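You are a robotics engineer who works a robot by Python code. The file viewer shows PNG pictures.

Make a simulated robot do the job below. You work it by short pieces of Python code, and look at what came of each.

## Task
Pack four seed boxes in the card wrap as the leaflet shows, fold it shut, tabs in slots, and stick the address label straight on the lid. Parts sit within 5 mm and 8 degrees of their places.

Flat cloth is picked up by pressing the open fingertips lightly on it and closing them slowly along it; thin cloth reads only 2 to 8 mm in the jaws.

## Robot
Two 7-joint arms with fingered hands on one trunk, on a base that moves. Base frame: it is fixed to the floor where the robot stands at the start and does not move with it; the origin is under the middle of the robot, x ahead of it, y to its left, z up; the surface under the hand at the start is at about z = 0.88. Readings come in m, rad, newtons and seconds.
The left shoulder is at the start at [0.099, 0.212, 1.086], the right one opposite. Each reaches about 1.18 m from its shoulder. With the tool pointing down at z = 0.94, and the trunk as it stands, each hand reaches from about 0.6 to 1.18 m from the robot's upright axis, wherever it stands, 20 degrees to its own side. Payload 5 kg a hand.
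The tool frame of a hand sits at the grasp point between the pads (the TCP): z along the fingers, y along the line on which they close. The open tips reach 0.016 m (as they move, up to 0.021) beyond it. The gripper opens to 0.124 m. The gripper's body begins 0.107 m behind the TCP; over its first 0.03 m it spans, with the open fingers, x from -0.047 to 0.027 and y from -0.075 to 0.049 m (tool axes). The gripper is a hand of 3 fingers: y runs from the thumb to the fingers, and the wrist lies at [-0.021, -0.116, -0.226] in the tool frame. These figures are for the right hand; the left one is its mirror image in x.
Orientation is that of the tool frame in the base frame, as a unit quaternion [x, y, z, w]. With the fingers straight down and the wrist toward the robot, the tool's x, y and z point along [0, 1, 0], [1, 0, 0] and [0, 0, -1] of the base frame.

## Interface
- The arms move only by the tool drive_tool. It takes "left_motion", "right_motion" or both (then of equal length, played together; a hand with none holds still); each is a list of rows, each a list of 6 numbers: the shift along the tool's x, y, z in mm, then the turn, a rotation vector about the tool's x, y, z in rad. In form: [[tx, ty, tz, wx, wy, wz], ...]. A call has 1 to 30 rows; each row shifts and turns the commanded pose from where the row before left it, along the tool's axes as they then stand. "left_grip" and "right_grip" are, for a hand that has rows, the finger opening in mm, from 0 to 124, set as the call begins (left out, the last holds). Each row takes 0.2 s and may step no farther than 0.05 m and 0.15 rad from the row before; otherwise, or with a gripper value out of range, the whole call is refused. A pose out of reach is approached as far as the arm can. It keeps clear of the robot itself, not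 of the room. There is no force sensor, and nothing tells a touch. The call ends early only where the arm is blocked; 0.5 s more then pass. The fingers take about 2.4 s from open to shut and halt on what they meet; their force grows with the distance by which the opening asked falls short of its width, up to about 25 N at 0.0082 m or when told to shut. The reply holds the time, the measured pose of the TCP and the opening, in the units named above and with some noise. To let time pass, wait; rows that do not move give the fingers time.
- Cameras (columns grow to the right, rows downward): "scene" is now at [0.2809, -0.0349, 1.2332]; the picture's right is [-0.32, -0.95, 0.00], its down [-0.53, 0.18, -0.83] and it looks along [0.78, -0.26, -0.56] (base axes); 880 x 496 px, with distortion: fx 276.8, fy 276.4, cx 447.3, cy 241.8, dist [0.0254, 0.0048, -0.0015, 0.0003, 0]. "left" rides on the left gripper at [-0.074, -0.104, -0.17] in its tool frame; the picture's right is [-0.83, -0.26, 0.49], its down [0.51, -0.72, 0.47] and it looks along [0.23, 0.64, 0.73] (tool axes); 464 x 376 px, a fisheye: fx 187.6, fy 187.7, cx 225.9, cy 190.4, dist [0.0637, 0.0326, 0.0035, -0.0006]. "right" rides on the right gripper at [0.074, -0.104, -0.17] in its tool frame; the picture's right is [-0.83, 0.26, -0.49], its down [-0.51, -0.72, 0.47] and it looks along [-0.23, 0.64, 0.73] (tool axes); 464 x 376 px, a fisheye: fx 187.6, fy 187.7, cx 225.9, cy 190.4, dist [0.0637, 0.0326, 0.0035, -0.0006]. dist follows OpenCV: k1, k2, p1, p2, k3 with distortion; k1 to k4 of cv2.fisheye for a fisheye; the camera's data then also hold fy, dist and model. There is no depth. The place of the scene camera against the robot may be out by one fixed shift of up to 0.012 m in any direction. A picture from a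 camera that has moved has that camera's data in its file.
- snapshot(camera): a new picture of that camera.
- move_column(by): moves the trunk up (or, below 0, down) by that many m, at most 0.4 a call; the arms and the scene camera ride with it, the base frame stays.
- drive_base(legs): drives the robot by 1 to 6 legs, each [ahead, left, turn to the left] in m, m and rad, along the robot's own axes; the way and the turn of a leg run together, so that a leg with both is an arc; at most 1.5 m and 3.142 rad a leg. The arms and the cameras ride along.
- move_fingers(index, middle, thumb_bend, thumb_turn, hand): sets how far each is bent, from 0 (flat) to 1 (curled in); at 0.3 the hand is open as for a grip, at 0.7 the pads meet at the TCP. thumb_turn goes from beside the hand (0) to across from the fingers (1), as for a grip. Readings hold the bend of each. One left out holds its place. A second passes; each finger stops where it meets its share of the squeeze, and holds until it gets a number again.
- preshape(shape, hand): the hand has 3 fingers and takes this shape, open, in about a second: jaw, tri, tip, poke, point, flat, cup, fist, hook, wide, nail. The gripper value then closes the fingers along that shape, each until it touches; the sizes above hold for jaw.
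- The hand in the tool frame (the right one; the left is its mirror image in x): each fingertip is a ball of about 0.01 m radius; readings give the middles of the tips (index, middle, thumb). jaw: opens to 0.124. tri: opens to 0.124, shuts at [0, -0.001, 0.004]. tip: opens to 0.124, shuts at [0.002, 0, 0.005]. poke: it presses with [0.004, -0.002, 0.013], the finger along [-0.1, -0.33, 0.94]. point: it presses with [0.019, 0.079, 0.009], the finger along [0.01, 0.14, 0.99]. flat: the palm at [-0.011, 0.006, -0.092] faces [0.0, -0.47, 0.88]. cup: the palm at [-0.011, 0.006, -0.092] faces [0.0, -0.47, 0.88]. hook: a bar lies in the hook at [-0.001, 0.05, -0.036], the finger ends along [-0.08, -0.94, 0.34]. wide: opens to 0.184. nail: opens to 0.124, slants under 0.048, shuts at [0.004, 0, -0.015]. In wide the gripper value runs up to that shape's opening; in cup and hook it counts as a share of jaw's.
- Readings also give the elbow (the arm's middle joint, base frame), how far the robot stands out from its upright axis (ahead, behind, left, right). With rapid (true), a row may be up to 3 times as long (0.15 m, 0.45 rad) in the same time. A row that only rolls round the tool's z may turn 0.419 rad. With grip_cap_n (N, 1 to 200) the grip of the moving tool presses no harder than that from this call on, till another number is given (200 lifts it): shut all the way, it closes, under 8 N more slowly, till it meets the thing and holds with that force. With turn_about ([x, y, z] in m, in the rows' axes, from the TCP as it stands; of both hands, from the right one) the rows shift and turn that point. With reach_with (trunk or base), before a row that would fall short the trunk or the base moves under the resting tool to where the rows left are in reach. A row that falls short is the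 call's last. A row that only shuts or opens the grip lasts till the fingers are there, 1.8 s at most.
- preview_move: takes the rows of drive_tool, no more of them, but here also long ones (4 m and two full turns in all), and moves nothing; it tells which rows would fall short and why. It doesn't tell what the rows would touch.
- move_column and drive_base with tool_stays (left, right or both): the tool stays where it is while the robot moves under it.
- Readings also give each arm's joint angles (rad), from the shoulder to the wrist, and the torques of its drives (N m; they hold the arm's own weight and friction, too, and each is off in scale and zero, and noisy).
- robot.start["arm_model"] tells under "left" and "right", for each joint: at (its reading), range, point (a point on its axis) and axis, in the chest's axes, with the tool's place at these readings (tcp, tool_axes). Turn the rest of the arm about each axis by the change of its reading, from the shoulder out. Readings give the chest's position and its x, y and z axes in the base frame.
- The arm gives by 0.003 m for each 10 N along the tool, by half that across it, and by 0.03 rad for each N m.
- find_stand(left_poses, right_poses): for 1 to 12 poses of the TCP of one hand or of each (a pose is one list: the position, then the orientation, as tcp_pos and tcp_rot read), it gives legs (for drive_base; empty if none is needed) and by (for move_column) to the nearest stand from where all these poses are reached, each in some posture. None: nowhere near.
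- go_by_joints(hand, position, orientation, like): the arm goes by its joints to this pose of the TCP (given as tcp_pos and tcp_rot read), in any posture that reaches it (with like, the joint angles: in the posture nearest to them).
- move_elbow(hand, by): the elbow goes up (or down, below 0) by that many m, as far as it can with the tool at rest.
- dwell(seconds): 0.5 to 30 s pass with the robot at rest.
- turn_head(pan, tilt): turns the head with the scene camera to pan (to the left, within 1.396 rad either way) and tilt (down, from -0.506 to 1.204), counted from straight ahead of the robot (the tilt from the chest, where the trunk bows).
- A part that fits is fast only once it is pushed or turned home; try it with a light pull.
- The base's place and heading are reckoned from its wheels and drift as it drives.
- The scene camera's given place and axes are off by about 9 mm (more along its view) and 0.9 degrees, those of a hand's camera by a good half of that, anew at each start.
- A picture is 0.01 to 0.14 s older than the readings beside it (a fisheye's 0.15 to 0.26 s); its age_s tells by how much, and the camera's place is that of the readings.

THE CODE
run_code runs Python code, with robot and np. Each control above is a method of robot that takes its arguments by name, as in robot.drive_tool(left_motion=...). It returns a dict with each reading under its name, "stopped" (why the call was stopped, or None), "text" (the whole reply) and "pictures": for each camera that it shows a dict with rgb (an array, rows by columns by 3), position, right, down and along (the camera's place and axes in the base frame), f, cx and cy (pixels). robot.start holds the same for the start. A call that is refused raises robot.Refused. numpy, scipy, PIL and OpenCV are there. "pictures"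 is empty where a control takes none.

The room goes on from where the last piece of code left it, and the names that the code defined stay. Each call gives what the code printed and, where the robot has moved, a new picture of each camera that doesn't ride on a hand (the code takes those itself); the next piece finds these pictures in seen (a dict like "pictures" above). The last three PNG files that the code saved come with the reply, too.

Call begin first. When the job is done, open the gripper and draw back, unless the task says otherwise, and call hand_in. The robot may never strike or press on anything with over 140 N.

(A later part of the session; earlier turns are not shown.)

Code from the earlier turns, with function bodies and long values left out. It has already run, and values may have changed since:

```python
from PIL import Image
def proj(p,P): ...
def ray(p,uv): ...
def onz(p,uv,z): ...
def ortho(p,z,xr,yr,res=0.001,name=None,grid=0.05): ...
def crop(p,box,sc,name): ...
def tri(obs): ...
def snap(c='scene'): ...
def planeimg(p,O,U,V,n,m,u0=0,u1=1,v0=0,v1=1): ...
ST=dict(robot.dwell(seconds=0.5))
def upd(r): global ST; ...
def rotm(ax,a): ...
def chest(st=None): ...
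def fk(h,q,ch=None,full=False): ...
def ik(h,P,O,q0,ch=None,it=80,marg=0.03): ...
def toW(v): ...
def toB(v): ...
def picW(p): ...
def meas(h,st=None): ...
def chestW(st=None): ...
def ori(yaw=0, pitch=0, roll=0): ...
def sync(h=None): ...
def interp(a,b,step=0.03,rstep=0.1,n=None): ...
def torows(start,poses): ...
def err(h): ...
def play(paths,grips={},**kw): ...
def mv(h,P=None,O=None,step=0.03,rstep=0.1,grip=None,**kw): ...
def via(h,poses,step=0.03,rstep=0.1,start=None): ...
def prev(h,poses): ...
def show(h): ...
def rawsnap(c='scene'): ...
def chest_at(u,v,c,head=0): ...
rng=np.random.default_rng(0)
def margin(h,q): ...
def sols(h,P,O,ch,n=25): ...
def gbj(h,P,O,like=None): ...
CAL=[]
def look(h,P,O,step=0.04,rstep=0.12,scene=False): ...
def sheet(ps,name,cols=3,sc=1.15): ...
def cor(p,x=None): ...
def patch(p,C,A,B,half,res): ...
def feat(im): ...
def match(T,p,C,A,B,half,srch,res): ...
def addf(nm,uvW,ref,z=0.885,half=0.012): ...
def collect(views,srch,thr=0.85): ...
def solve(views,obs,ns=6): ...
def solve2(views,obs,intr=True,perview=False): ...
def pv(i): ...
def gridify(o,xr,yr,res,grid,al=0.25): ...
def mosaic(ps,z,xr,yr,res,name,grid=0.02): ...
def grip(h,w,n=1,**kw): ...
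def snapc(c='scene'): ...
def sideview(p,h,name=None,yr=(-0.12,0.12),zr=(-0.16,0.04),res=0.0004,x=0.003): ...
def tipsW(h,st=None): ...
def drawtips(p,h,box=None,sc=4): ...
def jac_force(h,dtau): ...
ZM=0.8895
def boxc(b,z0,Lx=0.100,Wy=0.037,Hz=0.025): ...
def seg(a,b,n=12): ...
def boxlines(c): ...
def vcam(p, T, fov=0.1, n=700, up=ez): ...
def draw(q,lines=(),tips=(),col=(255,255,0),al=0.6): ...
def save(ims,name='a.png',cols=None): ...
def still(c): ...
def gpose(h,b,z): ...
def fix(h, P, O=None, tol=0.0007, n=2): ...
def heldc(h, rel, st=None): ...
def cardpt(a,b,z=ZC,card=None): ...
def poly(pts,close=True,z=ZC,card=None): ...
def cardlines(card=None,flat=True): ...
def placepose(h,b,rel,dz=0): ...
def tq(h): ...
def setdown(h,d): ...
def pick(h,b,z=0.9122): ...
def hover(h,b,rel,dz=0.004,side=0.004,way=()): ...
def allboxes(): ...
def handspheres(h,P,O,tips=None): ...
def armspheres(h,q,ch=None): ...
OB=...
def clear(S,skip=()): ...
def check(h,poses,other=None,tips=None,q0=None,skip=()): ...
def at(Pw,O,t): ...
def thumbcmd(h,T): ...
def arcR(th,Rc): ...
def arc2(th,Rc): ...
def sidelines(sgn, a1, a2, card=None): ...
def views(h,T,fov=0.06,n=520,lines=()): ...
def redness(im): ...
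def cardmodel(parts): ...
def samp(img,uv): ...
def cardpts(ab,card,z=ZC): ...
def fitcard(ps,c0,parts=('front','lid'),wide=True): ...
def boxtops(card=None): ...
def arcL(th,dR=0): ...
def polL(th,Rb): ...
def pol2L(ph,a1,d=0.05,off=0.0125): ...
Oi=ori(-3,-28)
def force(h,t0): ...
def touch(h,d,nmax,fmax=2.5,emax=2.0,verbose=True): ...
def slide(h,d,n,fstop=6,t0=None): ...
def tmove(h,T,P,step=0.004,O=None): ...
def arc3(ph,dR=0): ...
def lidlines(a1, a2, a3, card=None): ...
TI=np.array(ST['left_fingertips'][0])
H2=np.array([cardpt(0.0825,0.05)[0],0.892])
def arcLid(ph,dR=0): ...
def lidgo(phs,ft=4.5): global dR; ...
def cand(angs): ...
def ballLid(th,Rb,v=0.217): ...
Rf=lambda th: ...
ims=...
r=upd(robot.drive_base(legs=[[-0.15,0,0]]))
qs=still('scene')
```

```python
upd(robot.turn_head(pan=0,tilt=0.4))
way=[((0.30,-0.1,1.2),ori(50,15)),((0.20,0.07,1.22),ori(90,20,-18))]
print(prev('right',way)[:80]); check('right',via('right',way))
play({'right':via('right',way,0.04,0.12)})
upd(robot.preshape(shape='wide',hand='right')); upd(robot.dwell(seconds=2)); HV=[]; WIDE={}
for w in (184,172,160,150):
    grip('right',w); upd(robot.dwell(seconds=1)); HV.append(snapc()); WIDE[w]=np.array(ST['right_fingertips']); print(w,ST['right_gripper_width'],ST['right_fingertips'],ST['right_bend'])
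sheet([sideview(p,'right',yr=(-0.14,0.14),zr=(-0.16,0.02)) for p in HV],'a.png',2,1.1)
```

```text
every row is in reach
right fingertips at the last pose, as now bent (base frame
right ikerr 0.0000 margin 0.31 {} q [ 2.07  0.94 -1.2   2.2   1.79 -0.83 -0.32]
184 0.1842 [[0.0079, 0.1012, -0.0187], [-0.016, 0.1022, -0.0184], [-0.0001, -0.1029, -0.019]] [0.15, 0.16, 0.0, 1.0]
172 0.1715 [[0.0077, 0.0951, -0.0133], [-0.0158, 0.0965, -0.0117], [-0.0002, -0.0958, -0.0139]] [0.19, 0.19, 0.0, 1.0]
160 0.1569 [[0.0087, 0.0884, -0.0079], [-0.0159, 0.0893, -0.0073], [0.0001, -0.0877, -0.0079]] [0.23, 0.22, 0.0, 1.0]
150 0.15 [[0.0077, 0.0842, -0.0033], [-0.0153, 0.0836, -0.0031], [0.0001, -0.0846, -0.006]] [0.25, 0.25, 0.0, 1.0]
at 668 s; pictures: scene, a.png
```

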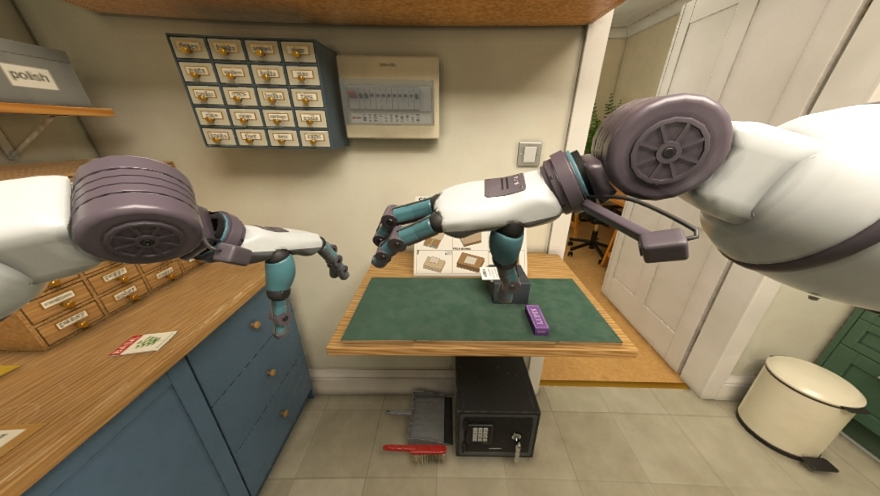

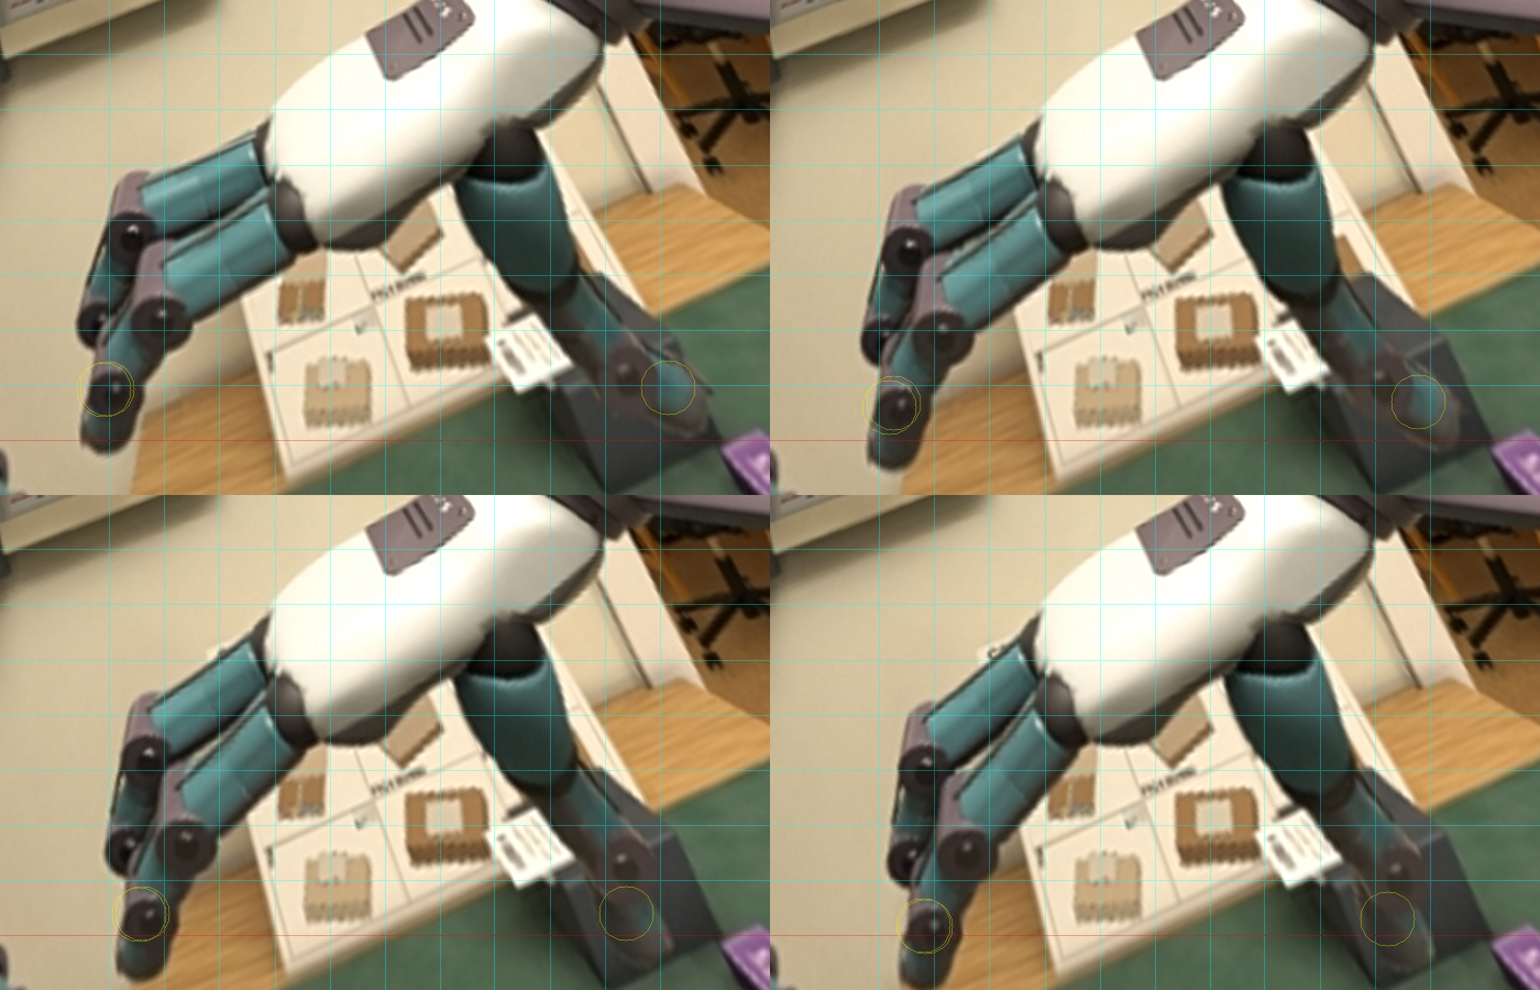

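```python
upd(robot.preshape(shape='jaw',hand='right'))
play({'right':via('right',[((0.30,-0.1,1.2),ori(50,15)),((0.32,-0.17,1.12),ori(20,10))],0.04,0.12)})
upd(robot.turn_head(pan=-1.39,tilt=0.25)); qa=snapc(); upd(robot.turn_head(pan=1.39,tilt=0.25)); qb=snapc(); save([qa['rgb'],qb['rgb']],'a.png',1)
upd(robot.turn_head(pan=0,tilt=1.0))
r=upd(robot.drive_base(legs=[[-0.12,-0.17,0]])); print(r['stopped'],toW([*ST['robot x, y, heading'][:2],0])); sync(); show('left'); show('right')
```

```text
None [-0.5022836  -0.09670492  0.        ]
left P [0.1782 0.1301 1.118 ] err [0. 0. 0.] [0. 0. 0.] w 0.1168 q [2.152, 1.216, -1.459, 2.194, 1.196, -1.066, 0.738] elb [-0.226  0.548  1.251]
right P [ 0.1979 -0.3408  1.1204] err [0. 0. 0.] [0. 0. 0.] w 0.1204 q [2.075, 1.203, -1.372, 2.142, 1.199, -1.077, 0.689] elb [-0.224 -0.745  1.237]
at 684 s; pictures: scene, a.png
```

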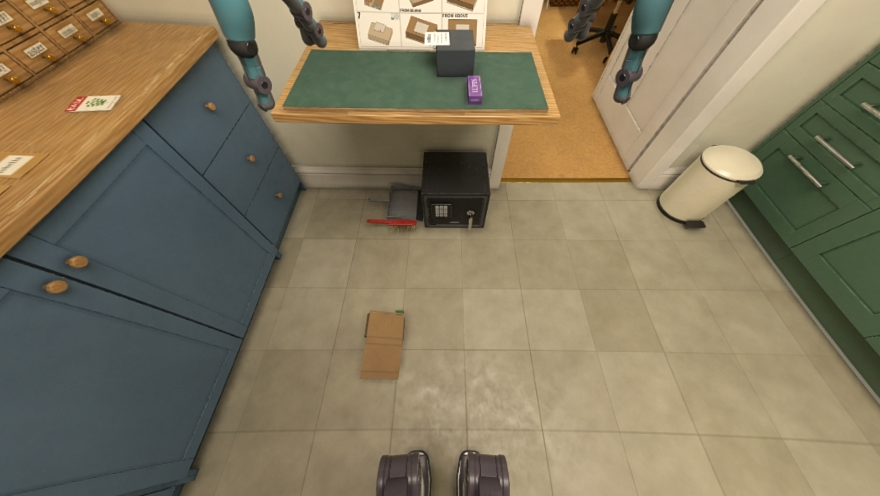

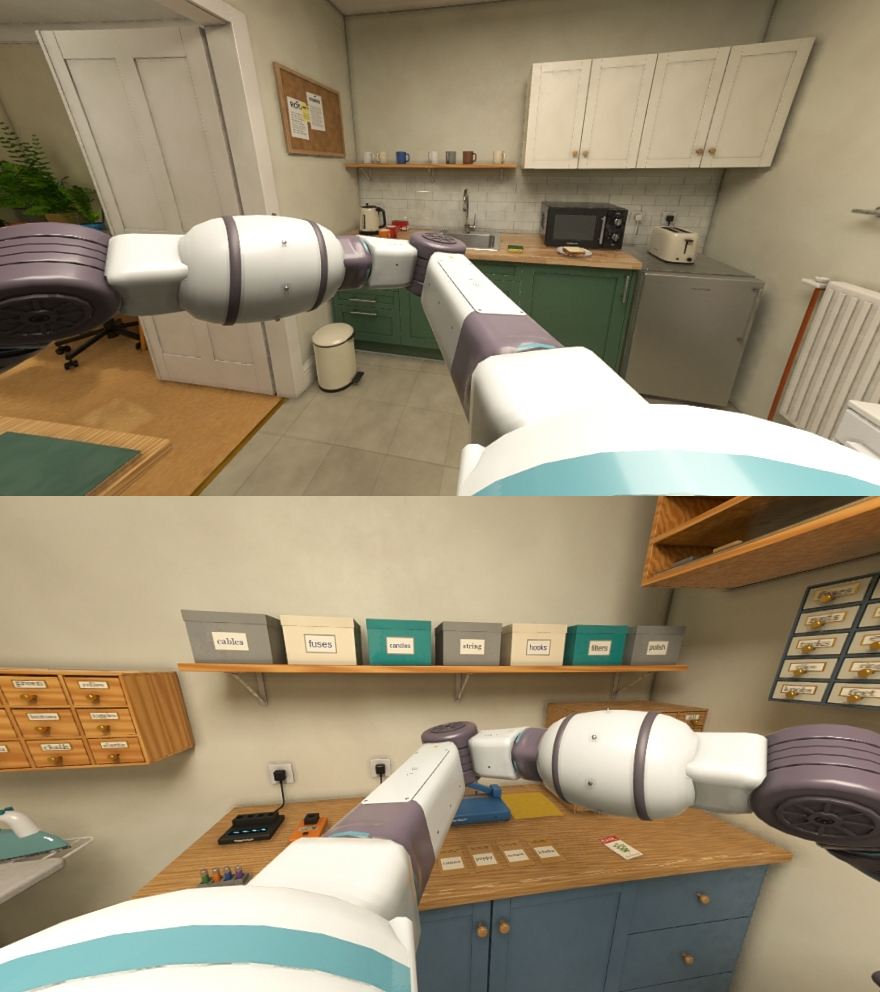

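```python
qs=snapc()
print('counter corner',tri([(cor(CAL[1]),(266,181)),(qs,(218,35))]), onz(qs,[(0,257),(110,145)],0.9), 'floor',onz(qs,[(244,337),(279,257)],0.1))
play({'left':via('left',[((0.24,0.06,1.05),ori(-10,5))],0.02),'right':via('right',[((0.24,-0.32,1.05),ori(10,5))],0.02)}); show('left'); print(ST['stands out'])
r=upd(robot.move_column(by=-0.2)); sync(); print(r['stopped'],ST['stands out'],ST['trunk travel left (down, up)'],chestW()); show('left')
```

```text
counter corner (array([1.1338043 , 0.86339795, 0.76270092]), [0.0025, 0.0025]) [[-0.02949959  0.63248053  0.9       ]
 [ 0.25585458  0.64293337  0.9       ]] floor [[0.0247851  0.75289497 0.1       ]
 [0.41470465 0.73197908 0.1       ]]
left P [0.2406 0.0597 1.0499] err [ 0.6 -0.3 -0.1] [ 0.08 -0.13  0.23] w 0.1168 q [2.103, 0.955, -1.541, 2.058, 1.005, -1.201, 1.042] elb [-0.119  0.479  1.242]
[0.834, 0.263, 0.66, 0.696]
None [0.834, 0.303, 0.639, 0.679] [-0.224, 0.34] (array([-0.40569599, -0.09755518,  1.048     ]), array([[ 7.81057352e-01,  2.99010686e-03,  6.24539751e-01],
       [-2.36928752e-03,  9.99982029e-01, -1.82997348e-03],
       [-6.24500000e-01, -1.00000000e-04,  7.81000000e-01]]))
left P [0.2415 0.0599 0.8536] err [0. 0. 0.] [0. 0. 0.] w 0.1168 q [1.662, 0.829, -0.787, 2.154, 0.822, -1.564, 0.82] elb [-0.087  0.446  0.87 ]
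at 691 s; pictures: scene
```

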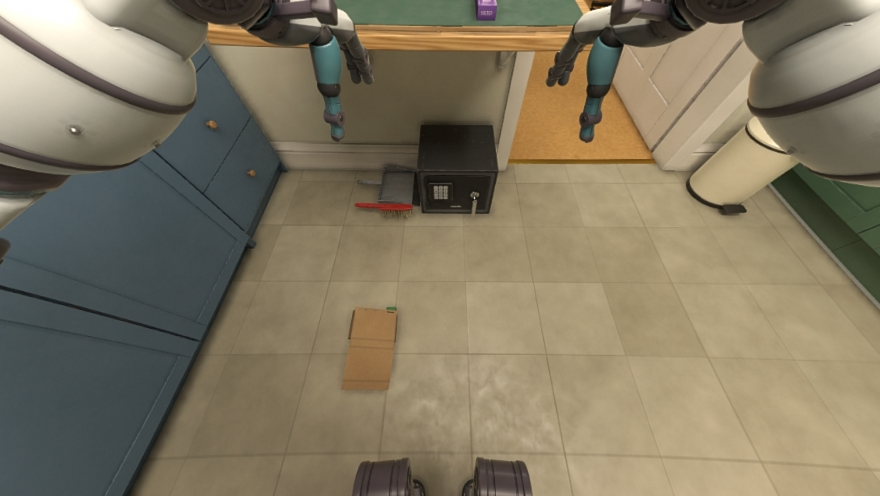

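```python
r=upd(robot.move_column(by=-0.222)); sync(); print(r['stopped'],ST['stands out'],ST['trunk travel left (down, up)'],chestW()); show('left'); show('right')
upd(robot.turn_head(pan=0.2,tilt=0.9)); qs=still('scene'); print(qs['position'])
ortho(qs,0.03,(-0.25,0.25),(0.0,0.4),0.0005,'b.png',0.05);
```

```text
None [0.835, 0.295, 0.596, 0.656] [-0.002, 0.562] (array([-0.34145789, -0.09912577,  0.8291    ]), array([[ 0.67438428,  0.00299011,  0.73836876],
       [-0.00206076,  0.99998203, -0.00225088],
       [-0.7384    ,  0.        ,  0.6744    ]]))
left P [0.2403 0.0607 0.6287] err [0. 0. 0.] [0. 0. 0.] w 0.1168 q [1.58, 0.693, -0.492, 2.304, 0.73, -1.798, 0.719] elb [-0.044  0.405  0.559]
right P [ 0.2387 -0.3217  0.6263] err [0. 0. 0.] [0. 0. 0.] w 0.1204 q [1.524, 0.85, -0.419, 2.295, 0.841, -1.677, 0.674] elb [-0.093 -0.661  0.583]
[-0.13959316 -0.08436974  0.9041624 ]
at 698 s; pictures: scene, b.png
```

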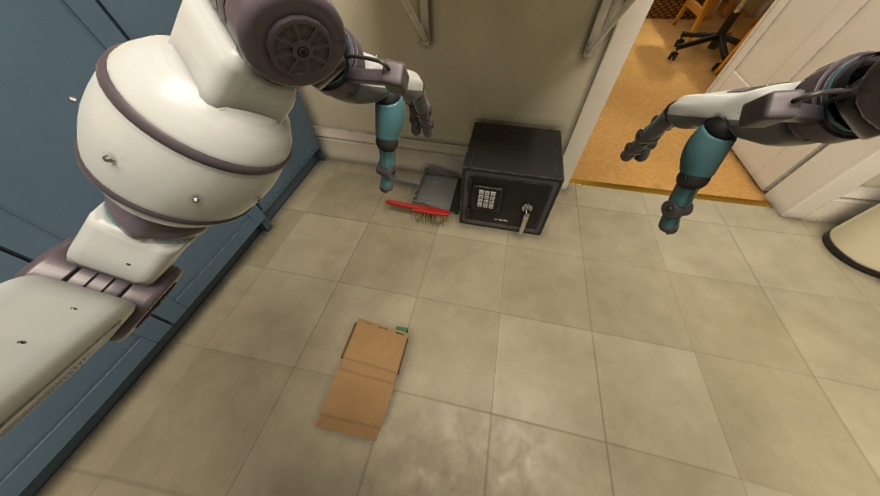

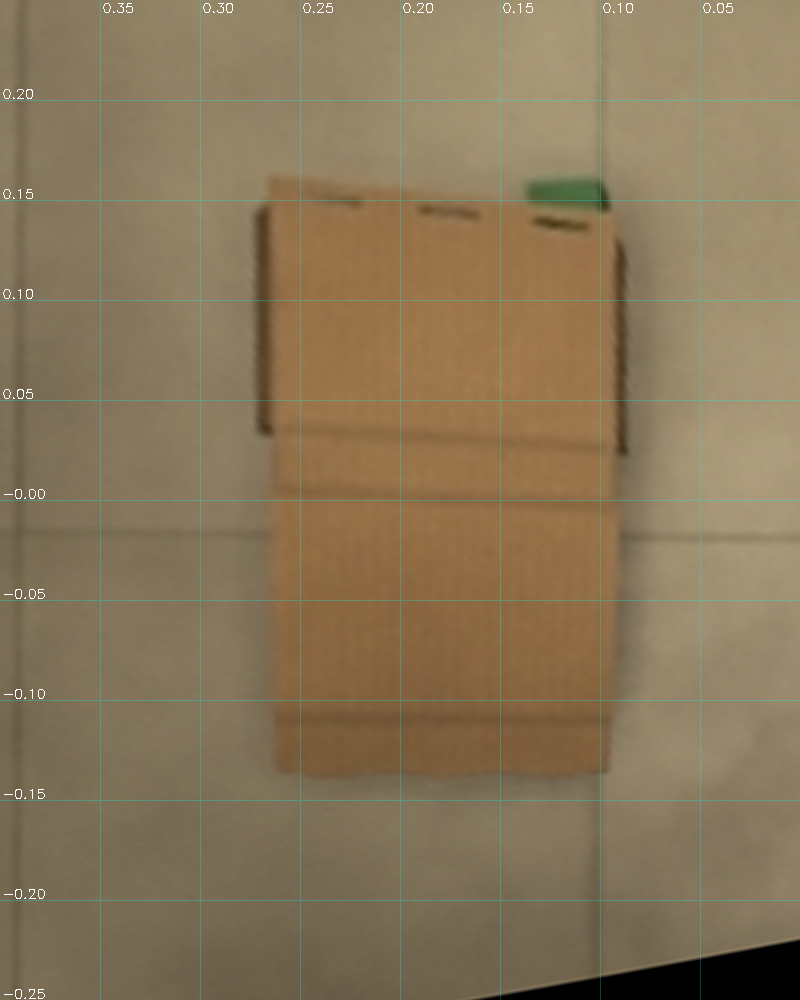

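```python
OB.update(floor=((-3,-3,-1),(3,3,0)),counter=((-1,0.63,0.85),(1.1,1.5,0.93)),cab=((-1,0.66,0),(1.1,1.5,0.9)),safe=((0.62,-0.35,0),(1.0,0.4,0.3)),table=((0.41,-0.42,0.84),(1.05,0.37,ZM)),knees=((-0.7,-0.33,0),(-0.27,0.13,0.5)))
OB.pop('pack',None)
way=[((0.16,0.2,0.4),ori(-10,0)),((0.12,0.27,0.22),ori(-15,0))]
check('left',via('left',way)); print(prev('left',way)[:200])
play({'left':via('left',way,0.04)}); show('left'); fa=still('left')
for P,O in [((0.22,0.2,0.2),ori(-50,-20)),((0.25,0.16,0.16),ori(-80,-15)),((0.25,0.16,0.14),ori(-110,10)),((0.2,0.2,0.12),ori(-90,30,-20))]:
    check('left',via('left',[(P,O)])); print(P,prev('left',[(P,O)])[:150])
save([draw(vcam(fa,(0.03,0.18,0.03),0.18,900))])
```

```text
left ikerr 0.0000 margin 0.16 {} q [ 0.56  1.07 -0.3   2.04  0.57 -0.73  0.46]
every row is in reach
left fingertips at the last pose, as now bent (base frame): [[0.245, 0.19, 0.216], [0.257, 0.21, 0.215], [0.124, 0.267, 0.217]]
left P [0.1249 0.2712 0.2196] err [ 4.9  1.2 -0.4] [-0.16 -0.16 -0.35] w 0.1168 q [0.574, 1.061, -0.304, 2.028, 0.583, -0.723, 0.442] elb [-0.357  0.528  0.571]
left ikerr 0.0000 margin 0.51 {} q [ 1.25  0.84 -0.76  1.69  0.99 -1.19 -0.32]
(0.22, 0.2, 0.2) every row is in reach
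left fingertips at the last pose, as now bent (base frame): [[0.287, 0.076, 0.171], [0.309, 0.086, 0.17], [0.237, 0.2, 0.222]]
left ikerr 0.0000 margin 0.51 {} q [ 1.37  0.76 -0.9   1.5   1.21 -1.14 -0.94]
(0.25, 0.16, 0.16) every row is in reach
left fingertips at the last pose, as now bent (base frame): [[0.272, 0.026, 0.137], [0.296, 0.023, 0.136], [0.291, 0.162, 0.176]
left ikerr 0.0000 margin 0.51 {} q [ 1.44  0.66 -0.88  1.09  1.76 -1.4  -1.86]
(0.25, 0.16, 0.14) every row is in reach
left fingertips at the last pose, as now bent (base frame): [[0.238, 0.039, 0.148], [0.258, 0.024, 0.147], [0.325, 0.15, 0.125]]
left ikerr 0.0002 margin 0.31 {'arm_cab': 0.054} q [ 1.43  0.55 -0.77  0.63  2.03 -1.69 -1.89]
(0.2, 0.2, 0.12) every row is in reach
left fingertips at the last pose, as now bent (base frame): [[0.223, 0.086, 0.154], [0.243, 0.075, 0.147], [0.262, 0.203, 0.082]
at 704 s; pictures: scene, a.png
```

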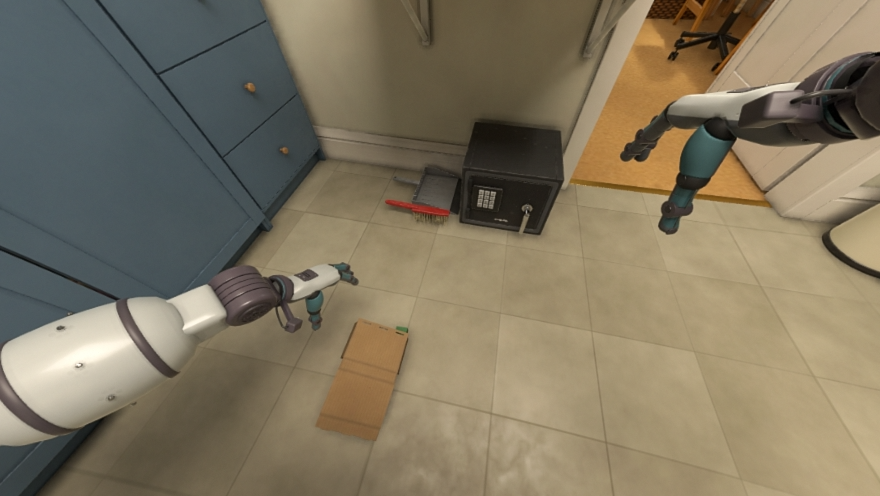

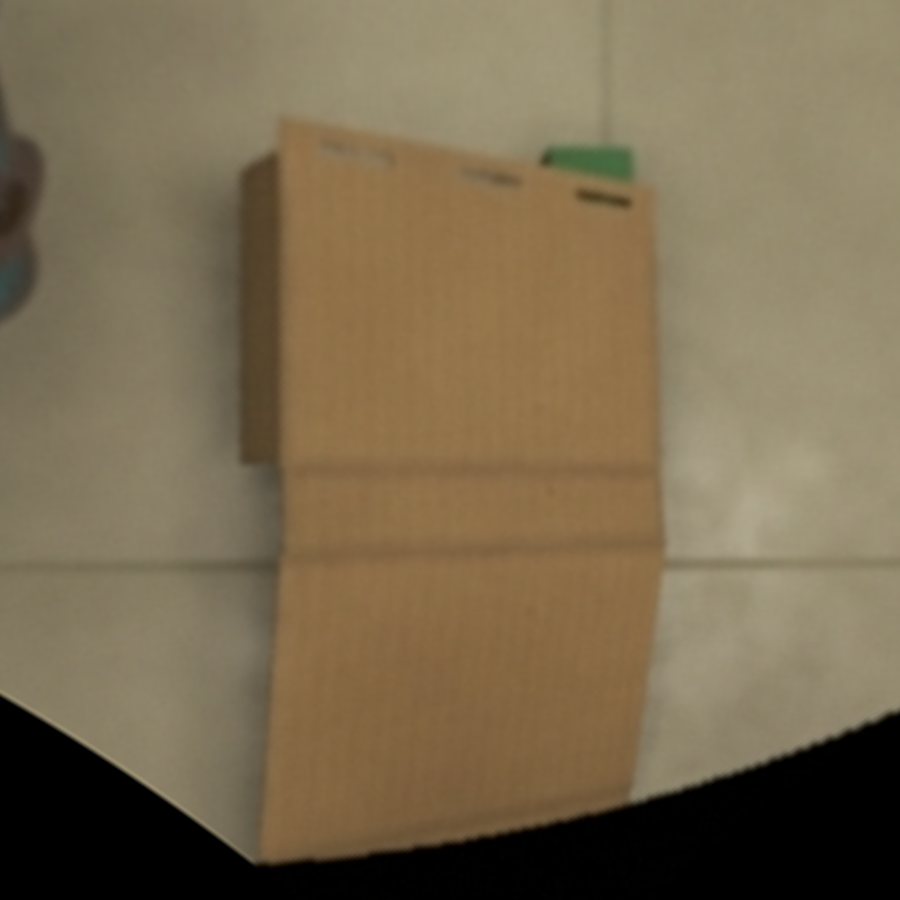

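```python
def camof(h,P,O):
    sx=1 if h=='right' else -1
    return P+O@np.array([0.074*sx,-0.104,-0.17]), O@np.array([-0.23*sx,0.64,0.73])
def evalpose(h,P,O,q0,tips=None,ch=None,skip=()):
    ch=ch or chestW(); q,e=ik(h,np.asarray(P,float),O,q0,ch,marg=0.0,it=50)
    c1=min(clear(handspheres(h,np.asarray(P,float),O,tips),skip).values()); c2=min(clear(armspheres(h,q,ch)).values())
    return q,e,margin(h,q),c1,c2
res=[]
T=np.array([0.14,0.18,0.02])
for k in range(500):
    P=rng.uniform([0.2,0.0,0.08],[0.38,0.25,0.2]); a=rng.uniform([-130,-10,-40],[-50,50,40]); O=ori(*a)
    c,d=camof('left',P,O); v=T-c; dist=np.linalg.norm(v); ang=np.degrees(np.arccos(v@d/dist))
    side=(O.T@v)[0]/dist
    if ang>50 or side>0.0: continue
    q,e,m,c1,c2=evalpose('left',P,O,[1.3,0.7,-0.8,1.3,1.4,-1.2,-1.0])
    if e<1e-3 and m>0.15 and c1>0.04 and c2>0.06: res.append((v[0]/dist,np.round(P,3),np.round(a),round(ang),np.round(c,2),np.round(q,1)))
for x in sorted(res,key=lambda t:t[0])[:5]: print(x)
```

```text
(np.float64(-0.6172862641124458), array([0.344, 0.113, 0.106]), array([-128.,   11.,   22.]), 45, array([0.32, 0.29, 0.21]), array([ 1.6,  0.4, -0.7,  0.6,  1.7, -1.5, -2.5]))
(np.float64(-0.5794536037454345), array([0.37 , 0.092, 0.133]), array([-124.,   -6.,    6.]), 44, array([0.34, 0.22, 0.3 ]), array([ 1.6,  0.4, -0.9,  0.8,  1.4, -1.4, -2. ]))
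(np.float64(-0.5736529106653507), array([0.302, 0.143, 0.082]), array([-128.,   -5.,   -9.]), 26, array([0.32, 0.24, 0.27]), array([ 1.6,  0.4, -1. ,  0.7,  1.4, -1.5, -2. ]))
(np.float64(-0.5569058880619984), array([0.338, 0.102, 0.102]), array([-68.,  -4., -30.]), 50, array([0.32, 0.19, 0.29]), array([ 1.7,  0.2, -0.8,  0.3,  1.6, -1.4, -1.3]))
(np.float64(-0.5553543595552344), array([0.313, 0.13 , 0.099]), array([-99.,  -0., -21.]), 36, array([0.32, 0.23, 0.28]), array([ 1.7,  0.2, -0.9,  0.3,  1.5, -1.5, -1.8]))
at 704 s; pictures: none, as the robot has not moved
```

```python
way=[((0.25,0.17,0.22),ori(-70,-5,5)),((0.33,0.12,0.16),ori(-120,8,20)),((0.344,0.113,0.106),ori(-128,11,22))]
check('left',via('left',way)); t=prev('left',way); print(t[:200])
if t.startswith('every'):
    play({'left':via('left',way[:1],0.03)}); fb=still('left')
    play({'left':via('left',way[1:],0.03)}); show('left'); fc=still('left')
    save([draw(vcam(x,(0.10,0.18,0.03),0.13,750)) for x in (fb,fc)])
```

```text
left ikerr 0.0001 margin 0.49 {} q [ 1.57  0.41 -0.84  0.62  1.77 -1.46 -2.51]
every row is in reach
left fingertips at the last pose, as now bent (base frame): [[0.304, -0.015, 0.112], [0.319, -0.033, 0.12], [0.421, 0.065, 0.09]]
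left P [0.3463 0.1139 0.106 ] err [2.3 0.9 0. ] [ 0.15 -0.35 -0.34] w 0.1168 q [1.574, 0.394, -0.796, 0.599, 1.73, -1.473, -2.52] elb [-0.003  0.271  0.5  ]
at 714 s; pictures: scene, a.png
```

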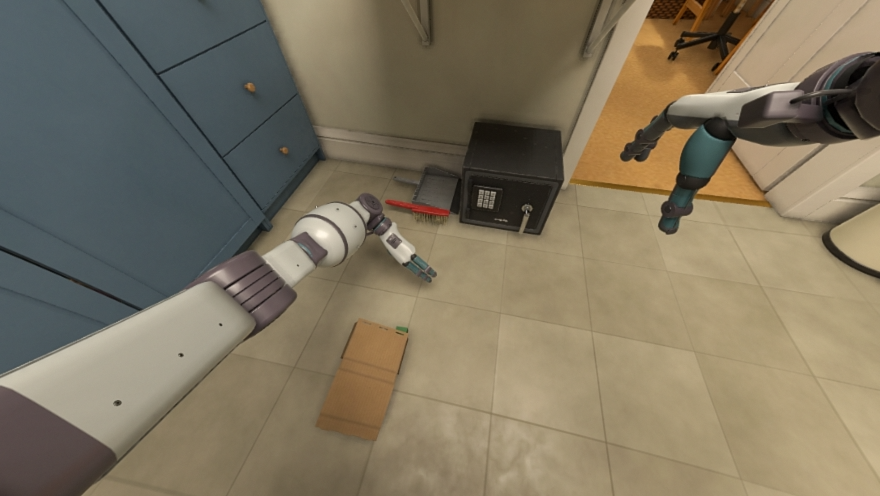

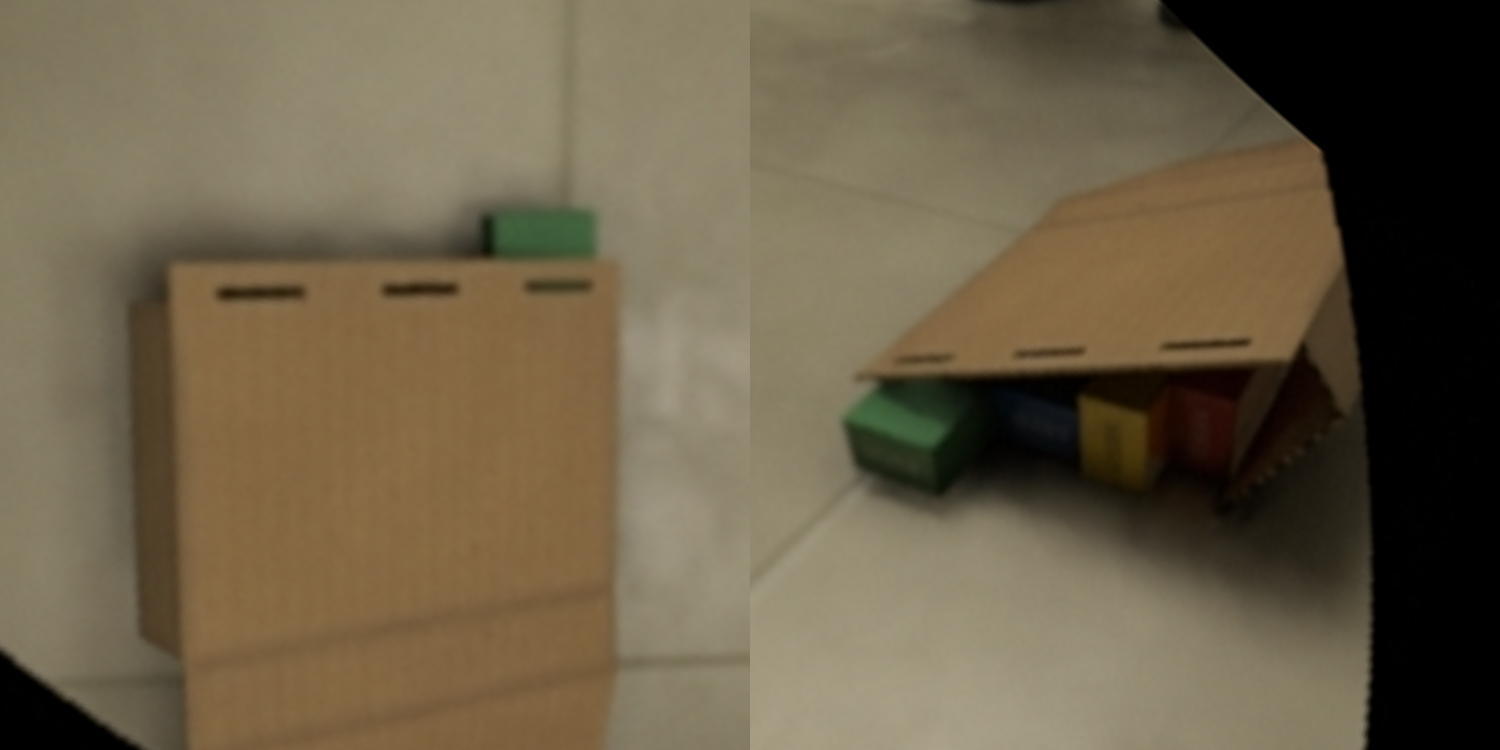

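```python
print({k:(np.round(v,3).tolist() if isinstance(v,(list,np.ndarray)) and k!='text' else v) for k,v in ST.items() if k not in('pictures','text')})
print(OB)
qs=snapc(); ql=snapc('left'); qr=snapc('right')
Image.fromarray(qs['rgb']).resize((1760,992),Image.BICUBIC).save('a.png')
T=np.array([0.09,0.18,0.02])
save([vcam(x,T,0.14,700)['rgb'] for x in (fa,fb,fc,ql)],'b.png',2)
```

```text
{'stopped': None, 'time': 713.9, 'left_tcp_pos': [0.364, 0.024, 0.106], 'left_tcp_rot': [0.884, -0.418, 0.131, 0.166], 'left_gripper_width': 0.1168, 'left_shape': 'jaw', 'left_bend': [0.31, 0.3, 0.33, 0.97], 'left_fingertips': [[-0.008, 0.071, 0.004], [0.016, 0.072, 0.005], [0.001, -0.071, 0.001]], 'left_joint angles': [1.574, 0.394, -0.796, 0.6, 1.728, -1.471, -2.517], 'left_joint torques': [38.49, 10.55, 5.72, 10.43, 1.13, -0.35, 0.07], 'left_elbow': [0.065, 0.263, 0.5], 'right_tcp_pos': [0.151, -0.371, 0.626], 'right_tcp_rot': [0.734, 0.678, 0.029, 0.03], 'right_gripper_width': 0.1204, 'right_shape': 'jaw', 'right_bend': [0.3, 0.3, 0.32, 0.97], 'right_fingertips': [[0.008, 0.071, 0.004], [-0.015, 0.072, 0.005], [0.0, -0.072, 0.001]], 'right_joint angles': [1.524, 0.848, -0.421, 2.295, 0.84, -1.676, 0.674], 'right_joint torques': [29.8, 15.3, 18.3, 4.38, -0.57, 1.42, -0.07], 'right_elbow': [-0.256, -0.617, 0.583], 'trunk travel left (down, up)': [-0.002, 0.562], 'robot x, y, heading': [-0.51, 0.032, -0.26], 'stands out': [0.945, 0.295, 0.491, 0.656], 'chest position': [-0.355, -0.01, 0.829], 'chest axes': [[0.652, -0.171, -0.738], [0.253, 0.967, 0.0], [0.714, -0.187, 0.674]], 'head pan, tilt': [0.201, 0.901]}
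{'table': ((0.41, -0.42, 0.84), (1.05, 0.37, 0.8895)), 'disp': ((0.588, -0.19, 0.88), (0.72, -0.072, 0.966)), 'label': ((0.61, -0.115, 0.962), (0.69, -0.042, 0.97)), 'lupin': ((0.454, -0.204, 0.88), (0.556, -0.165, 0.915)), 'counter': ((-1, 0.63, 0.85), (1.1, 1.5, 0.93)), 'floor': ((-3, -3, -1), (3, 3, 0)), 'cab': ((-1, 0.66, 0), (1.1, 1.5, 0.9)), 'safe': ((0.62, -0.35, 0), (1.0, 0.4, 0.3)), 'knees': ((-0.7, -0.33, 0), (-0.27, 0.13, 0.5))}
at 716 s; pictures: a.png, b.png
```

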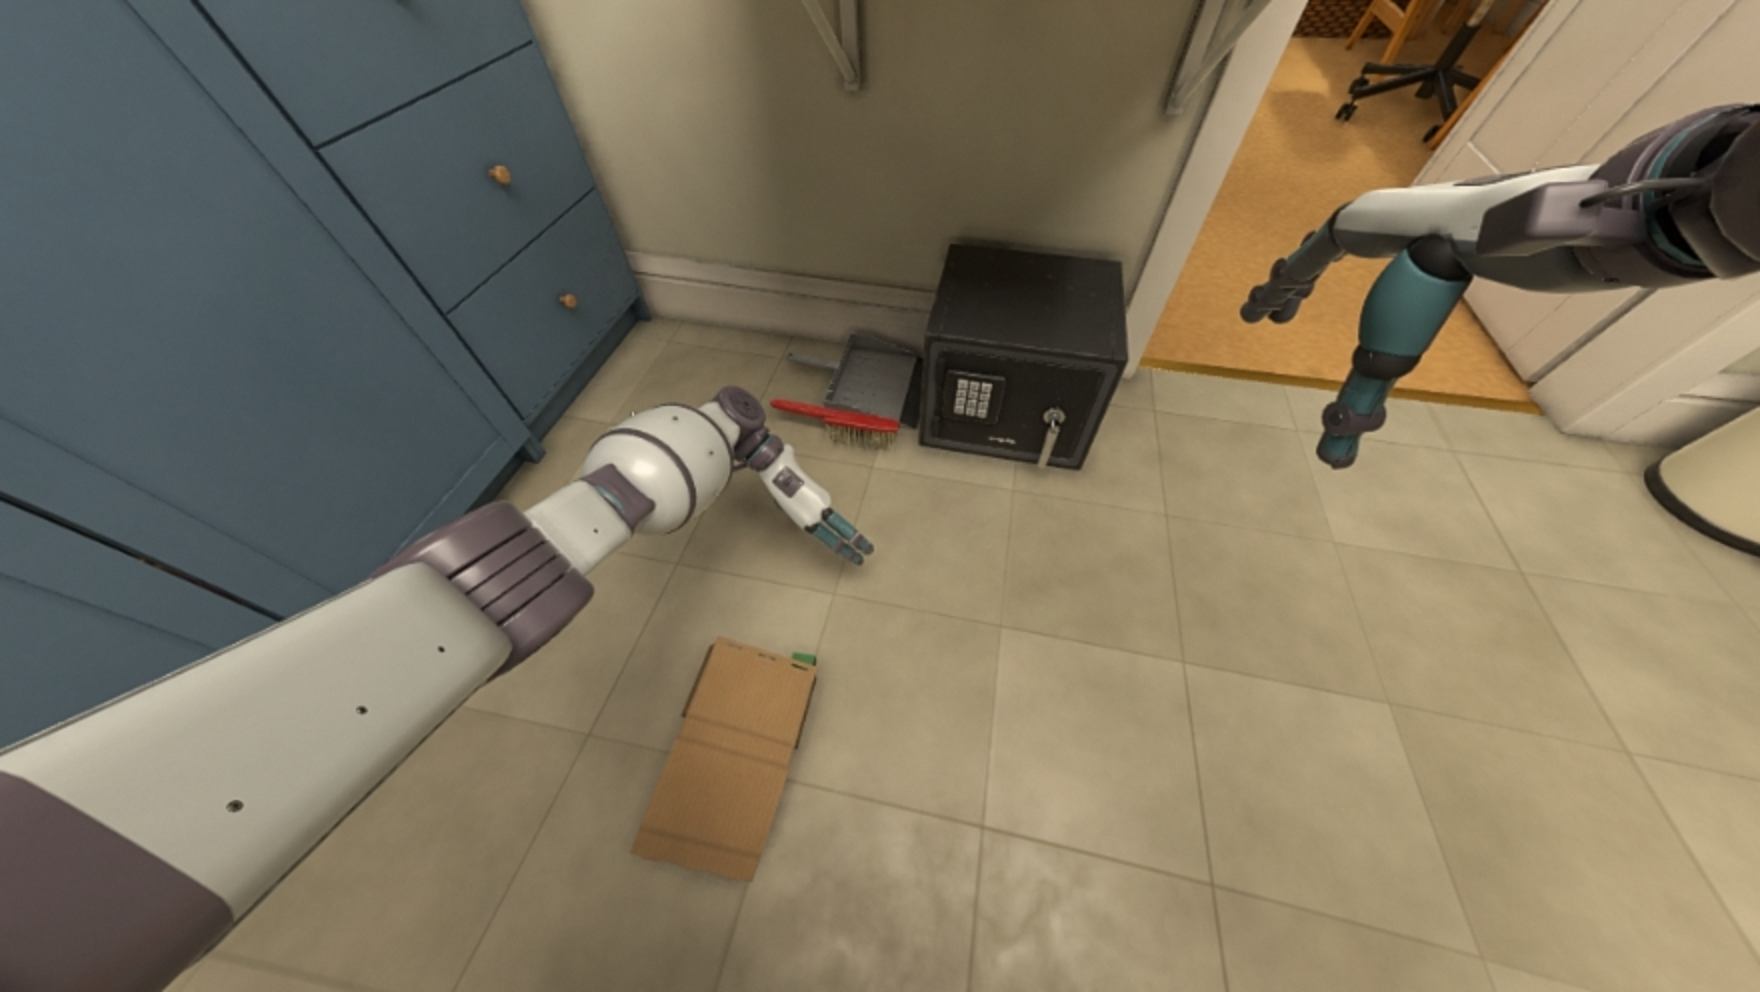

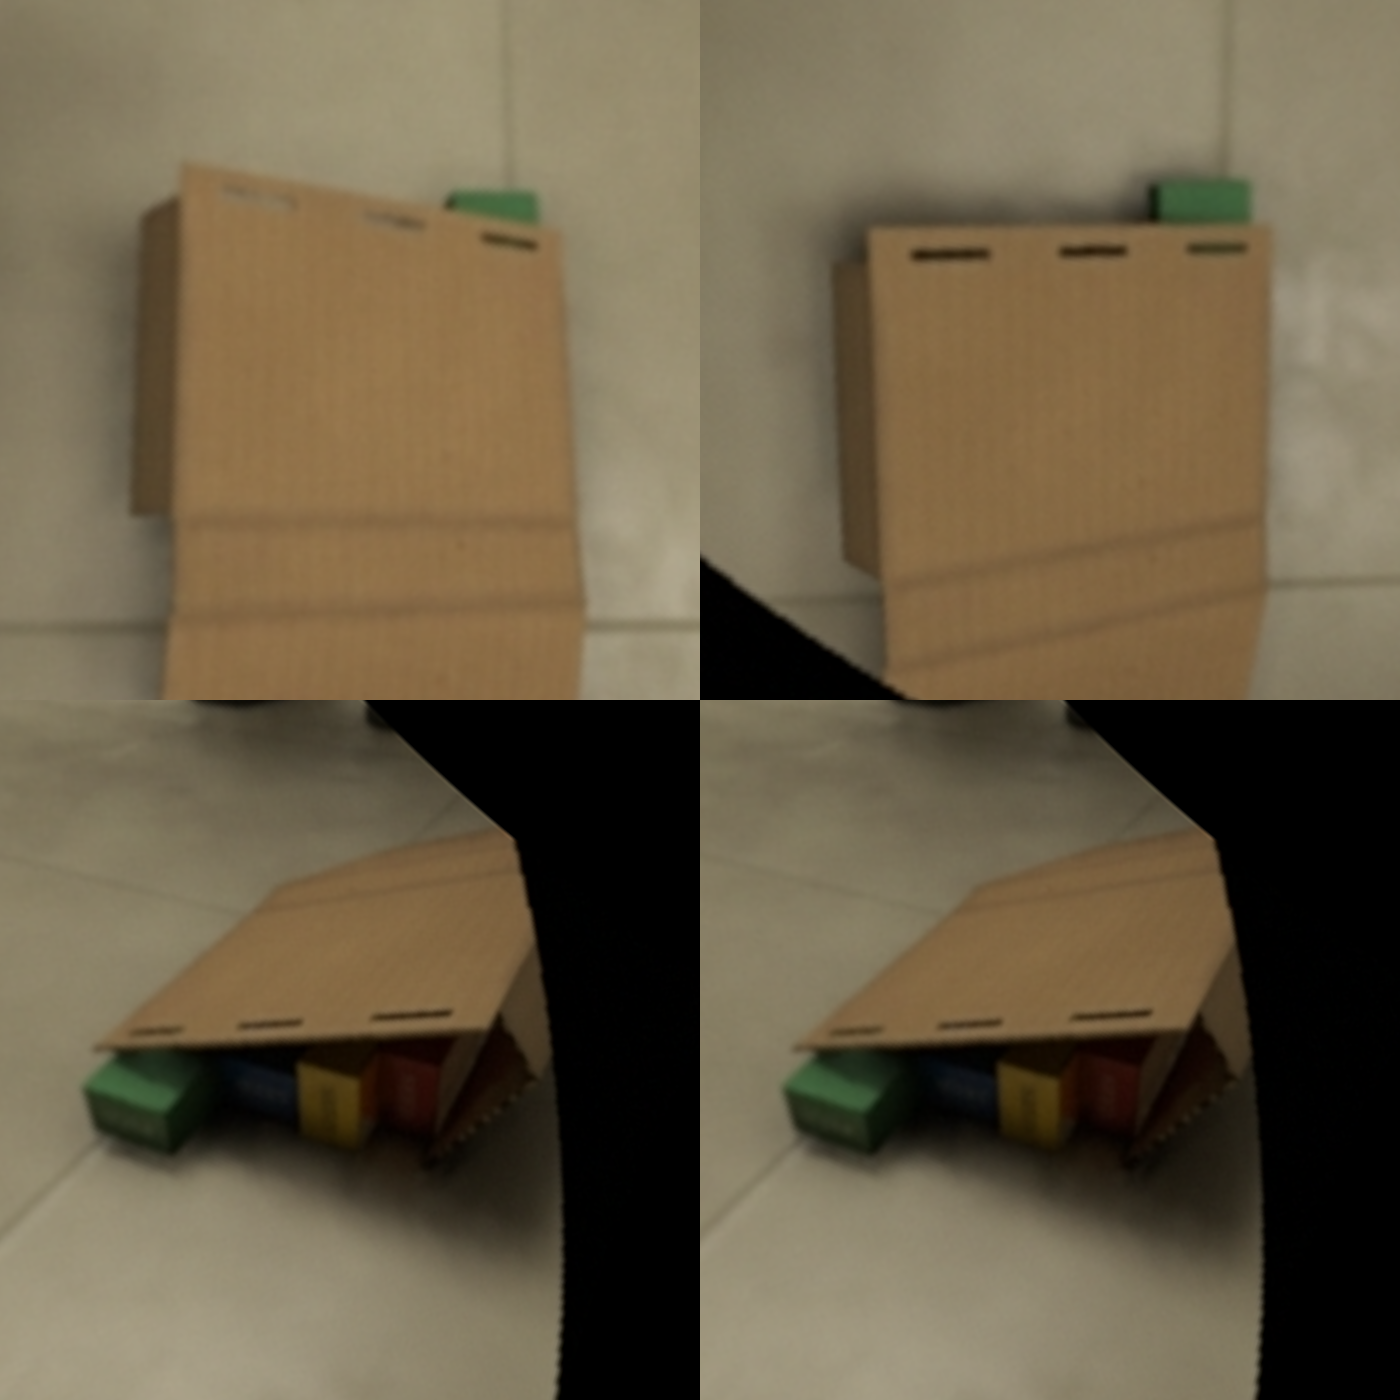

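```python
ims=[fc['rgb'].astype(float)]+[snapc('left')['rgb'].astype(float) for _ in range(8)]
qa=dict(ql); qa['rgb']=np.mean(ims[1:],0).astype(np.uint8)
def gam(im,g=0.55): return (255*(im/255.)**g).astype(np.uint8)
v=vcam(qa,[0.135,0.185,0.025],0.12,1300)
Image.fromarray(gam(v['rgb'])).save('a.png')
Image.fromarray(gam(qa['rgb'])).resize((464*3,376*3),Image.BICUBIC).save('b.png')
print(qa['position'])
```

```text
[0.31520653 0.28690314 0.2126535 ]
at 719 s; pictures: a.png, b.png
```

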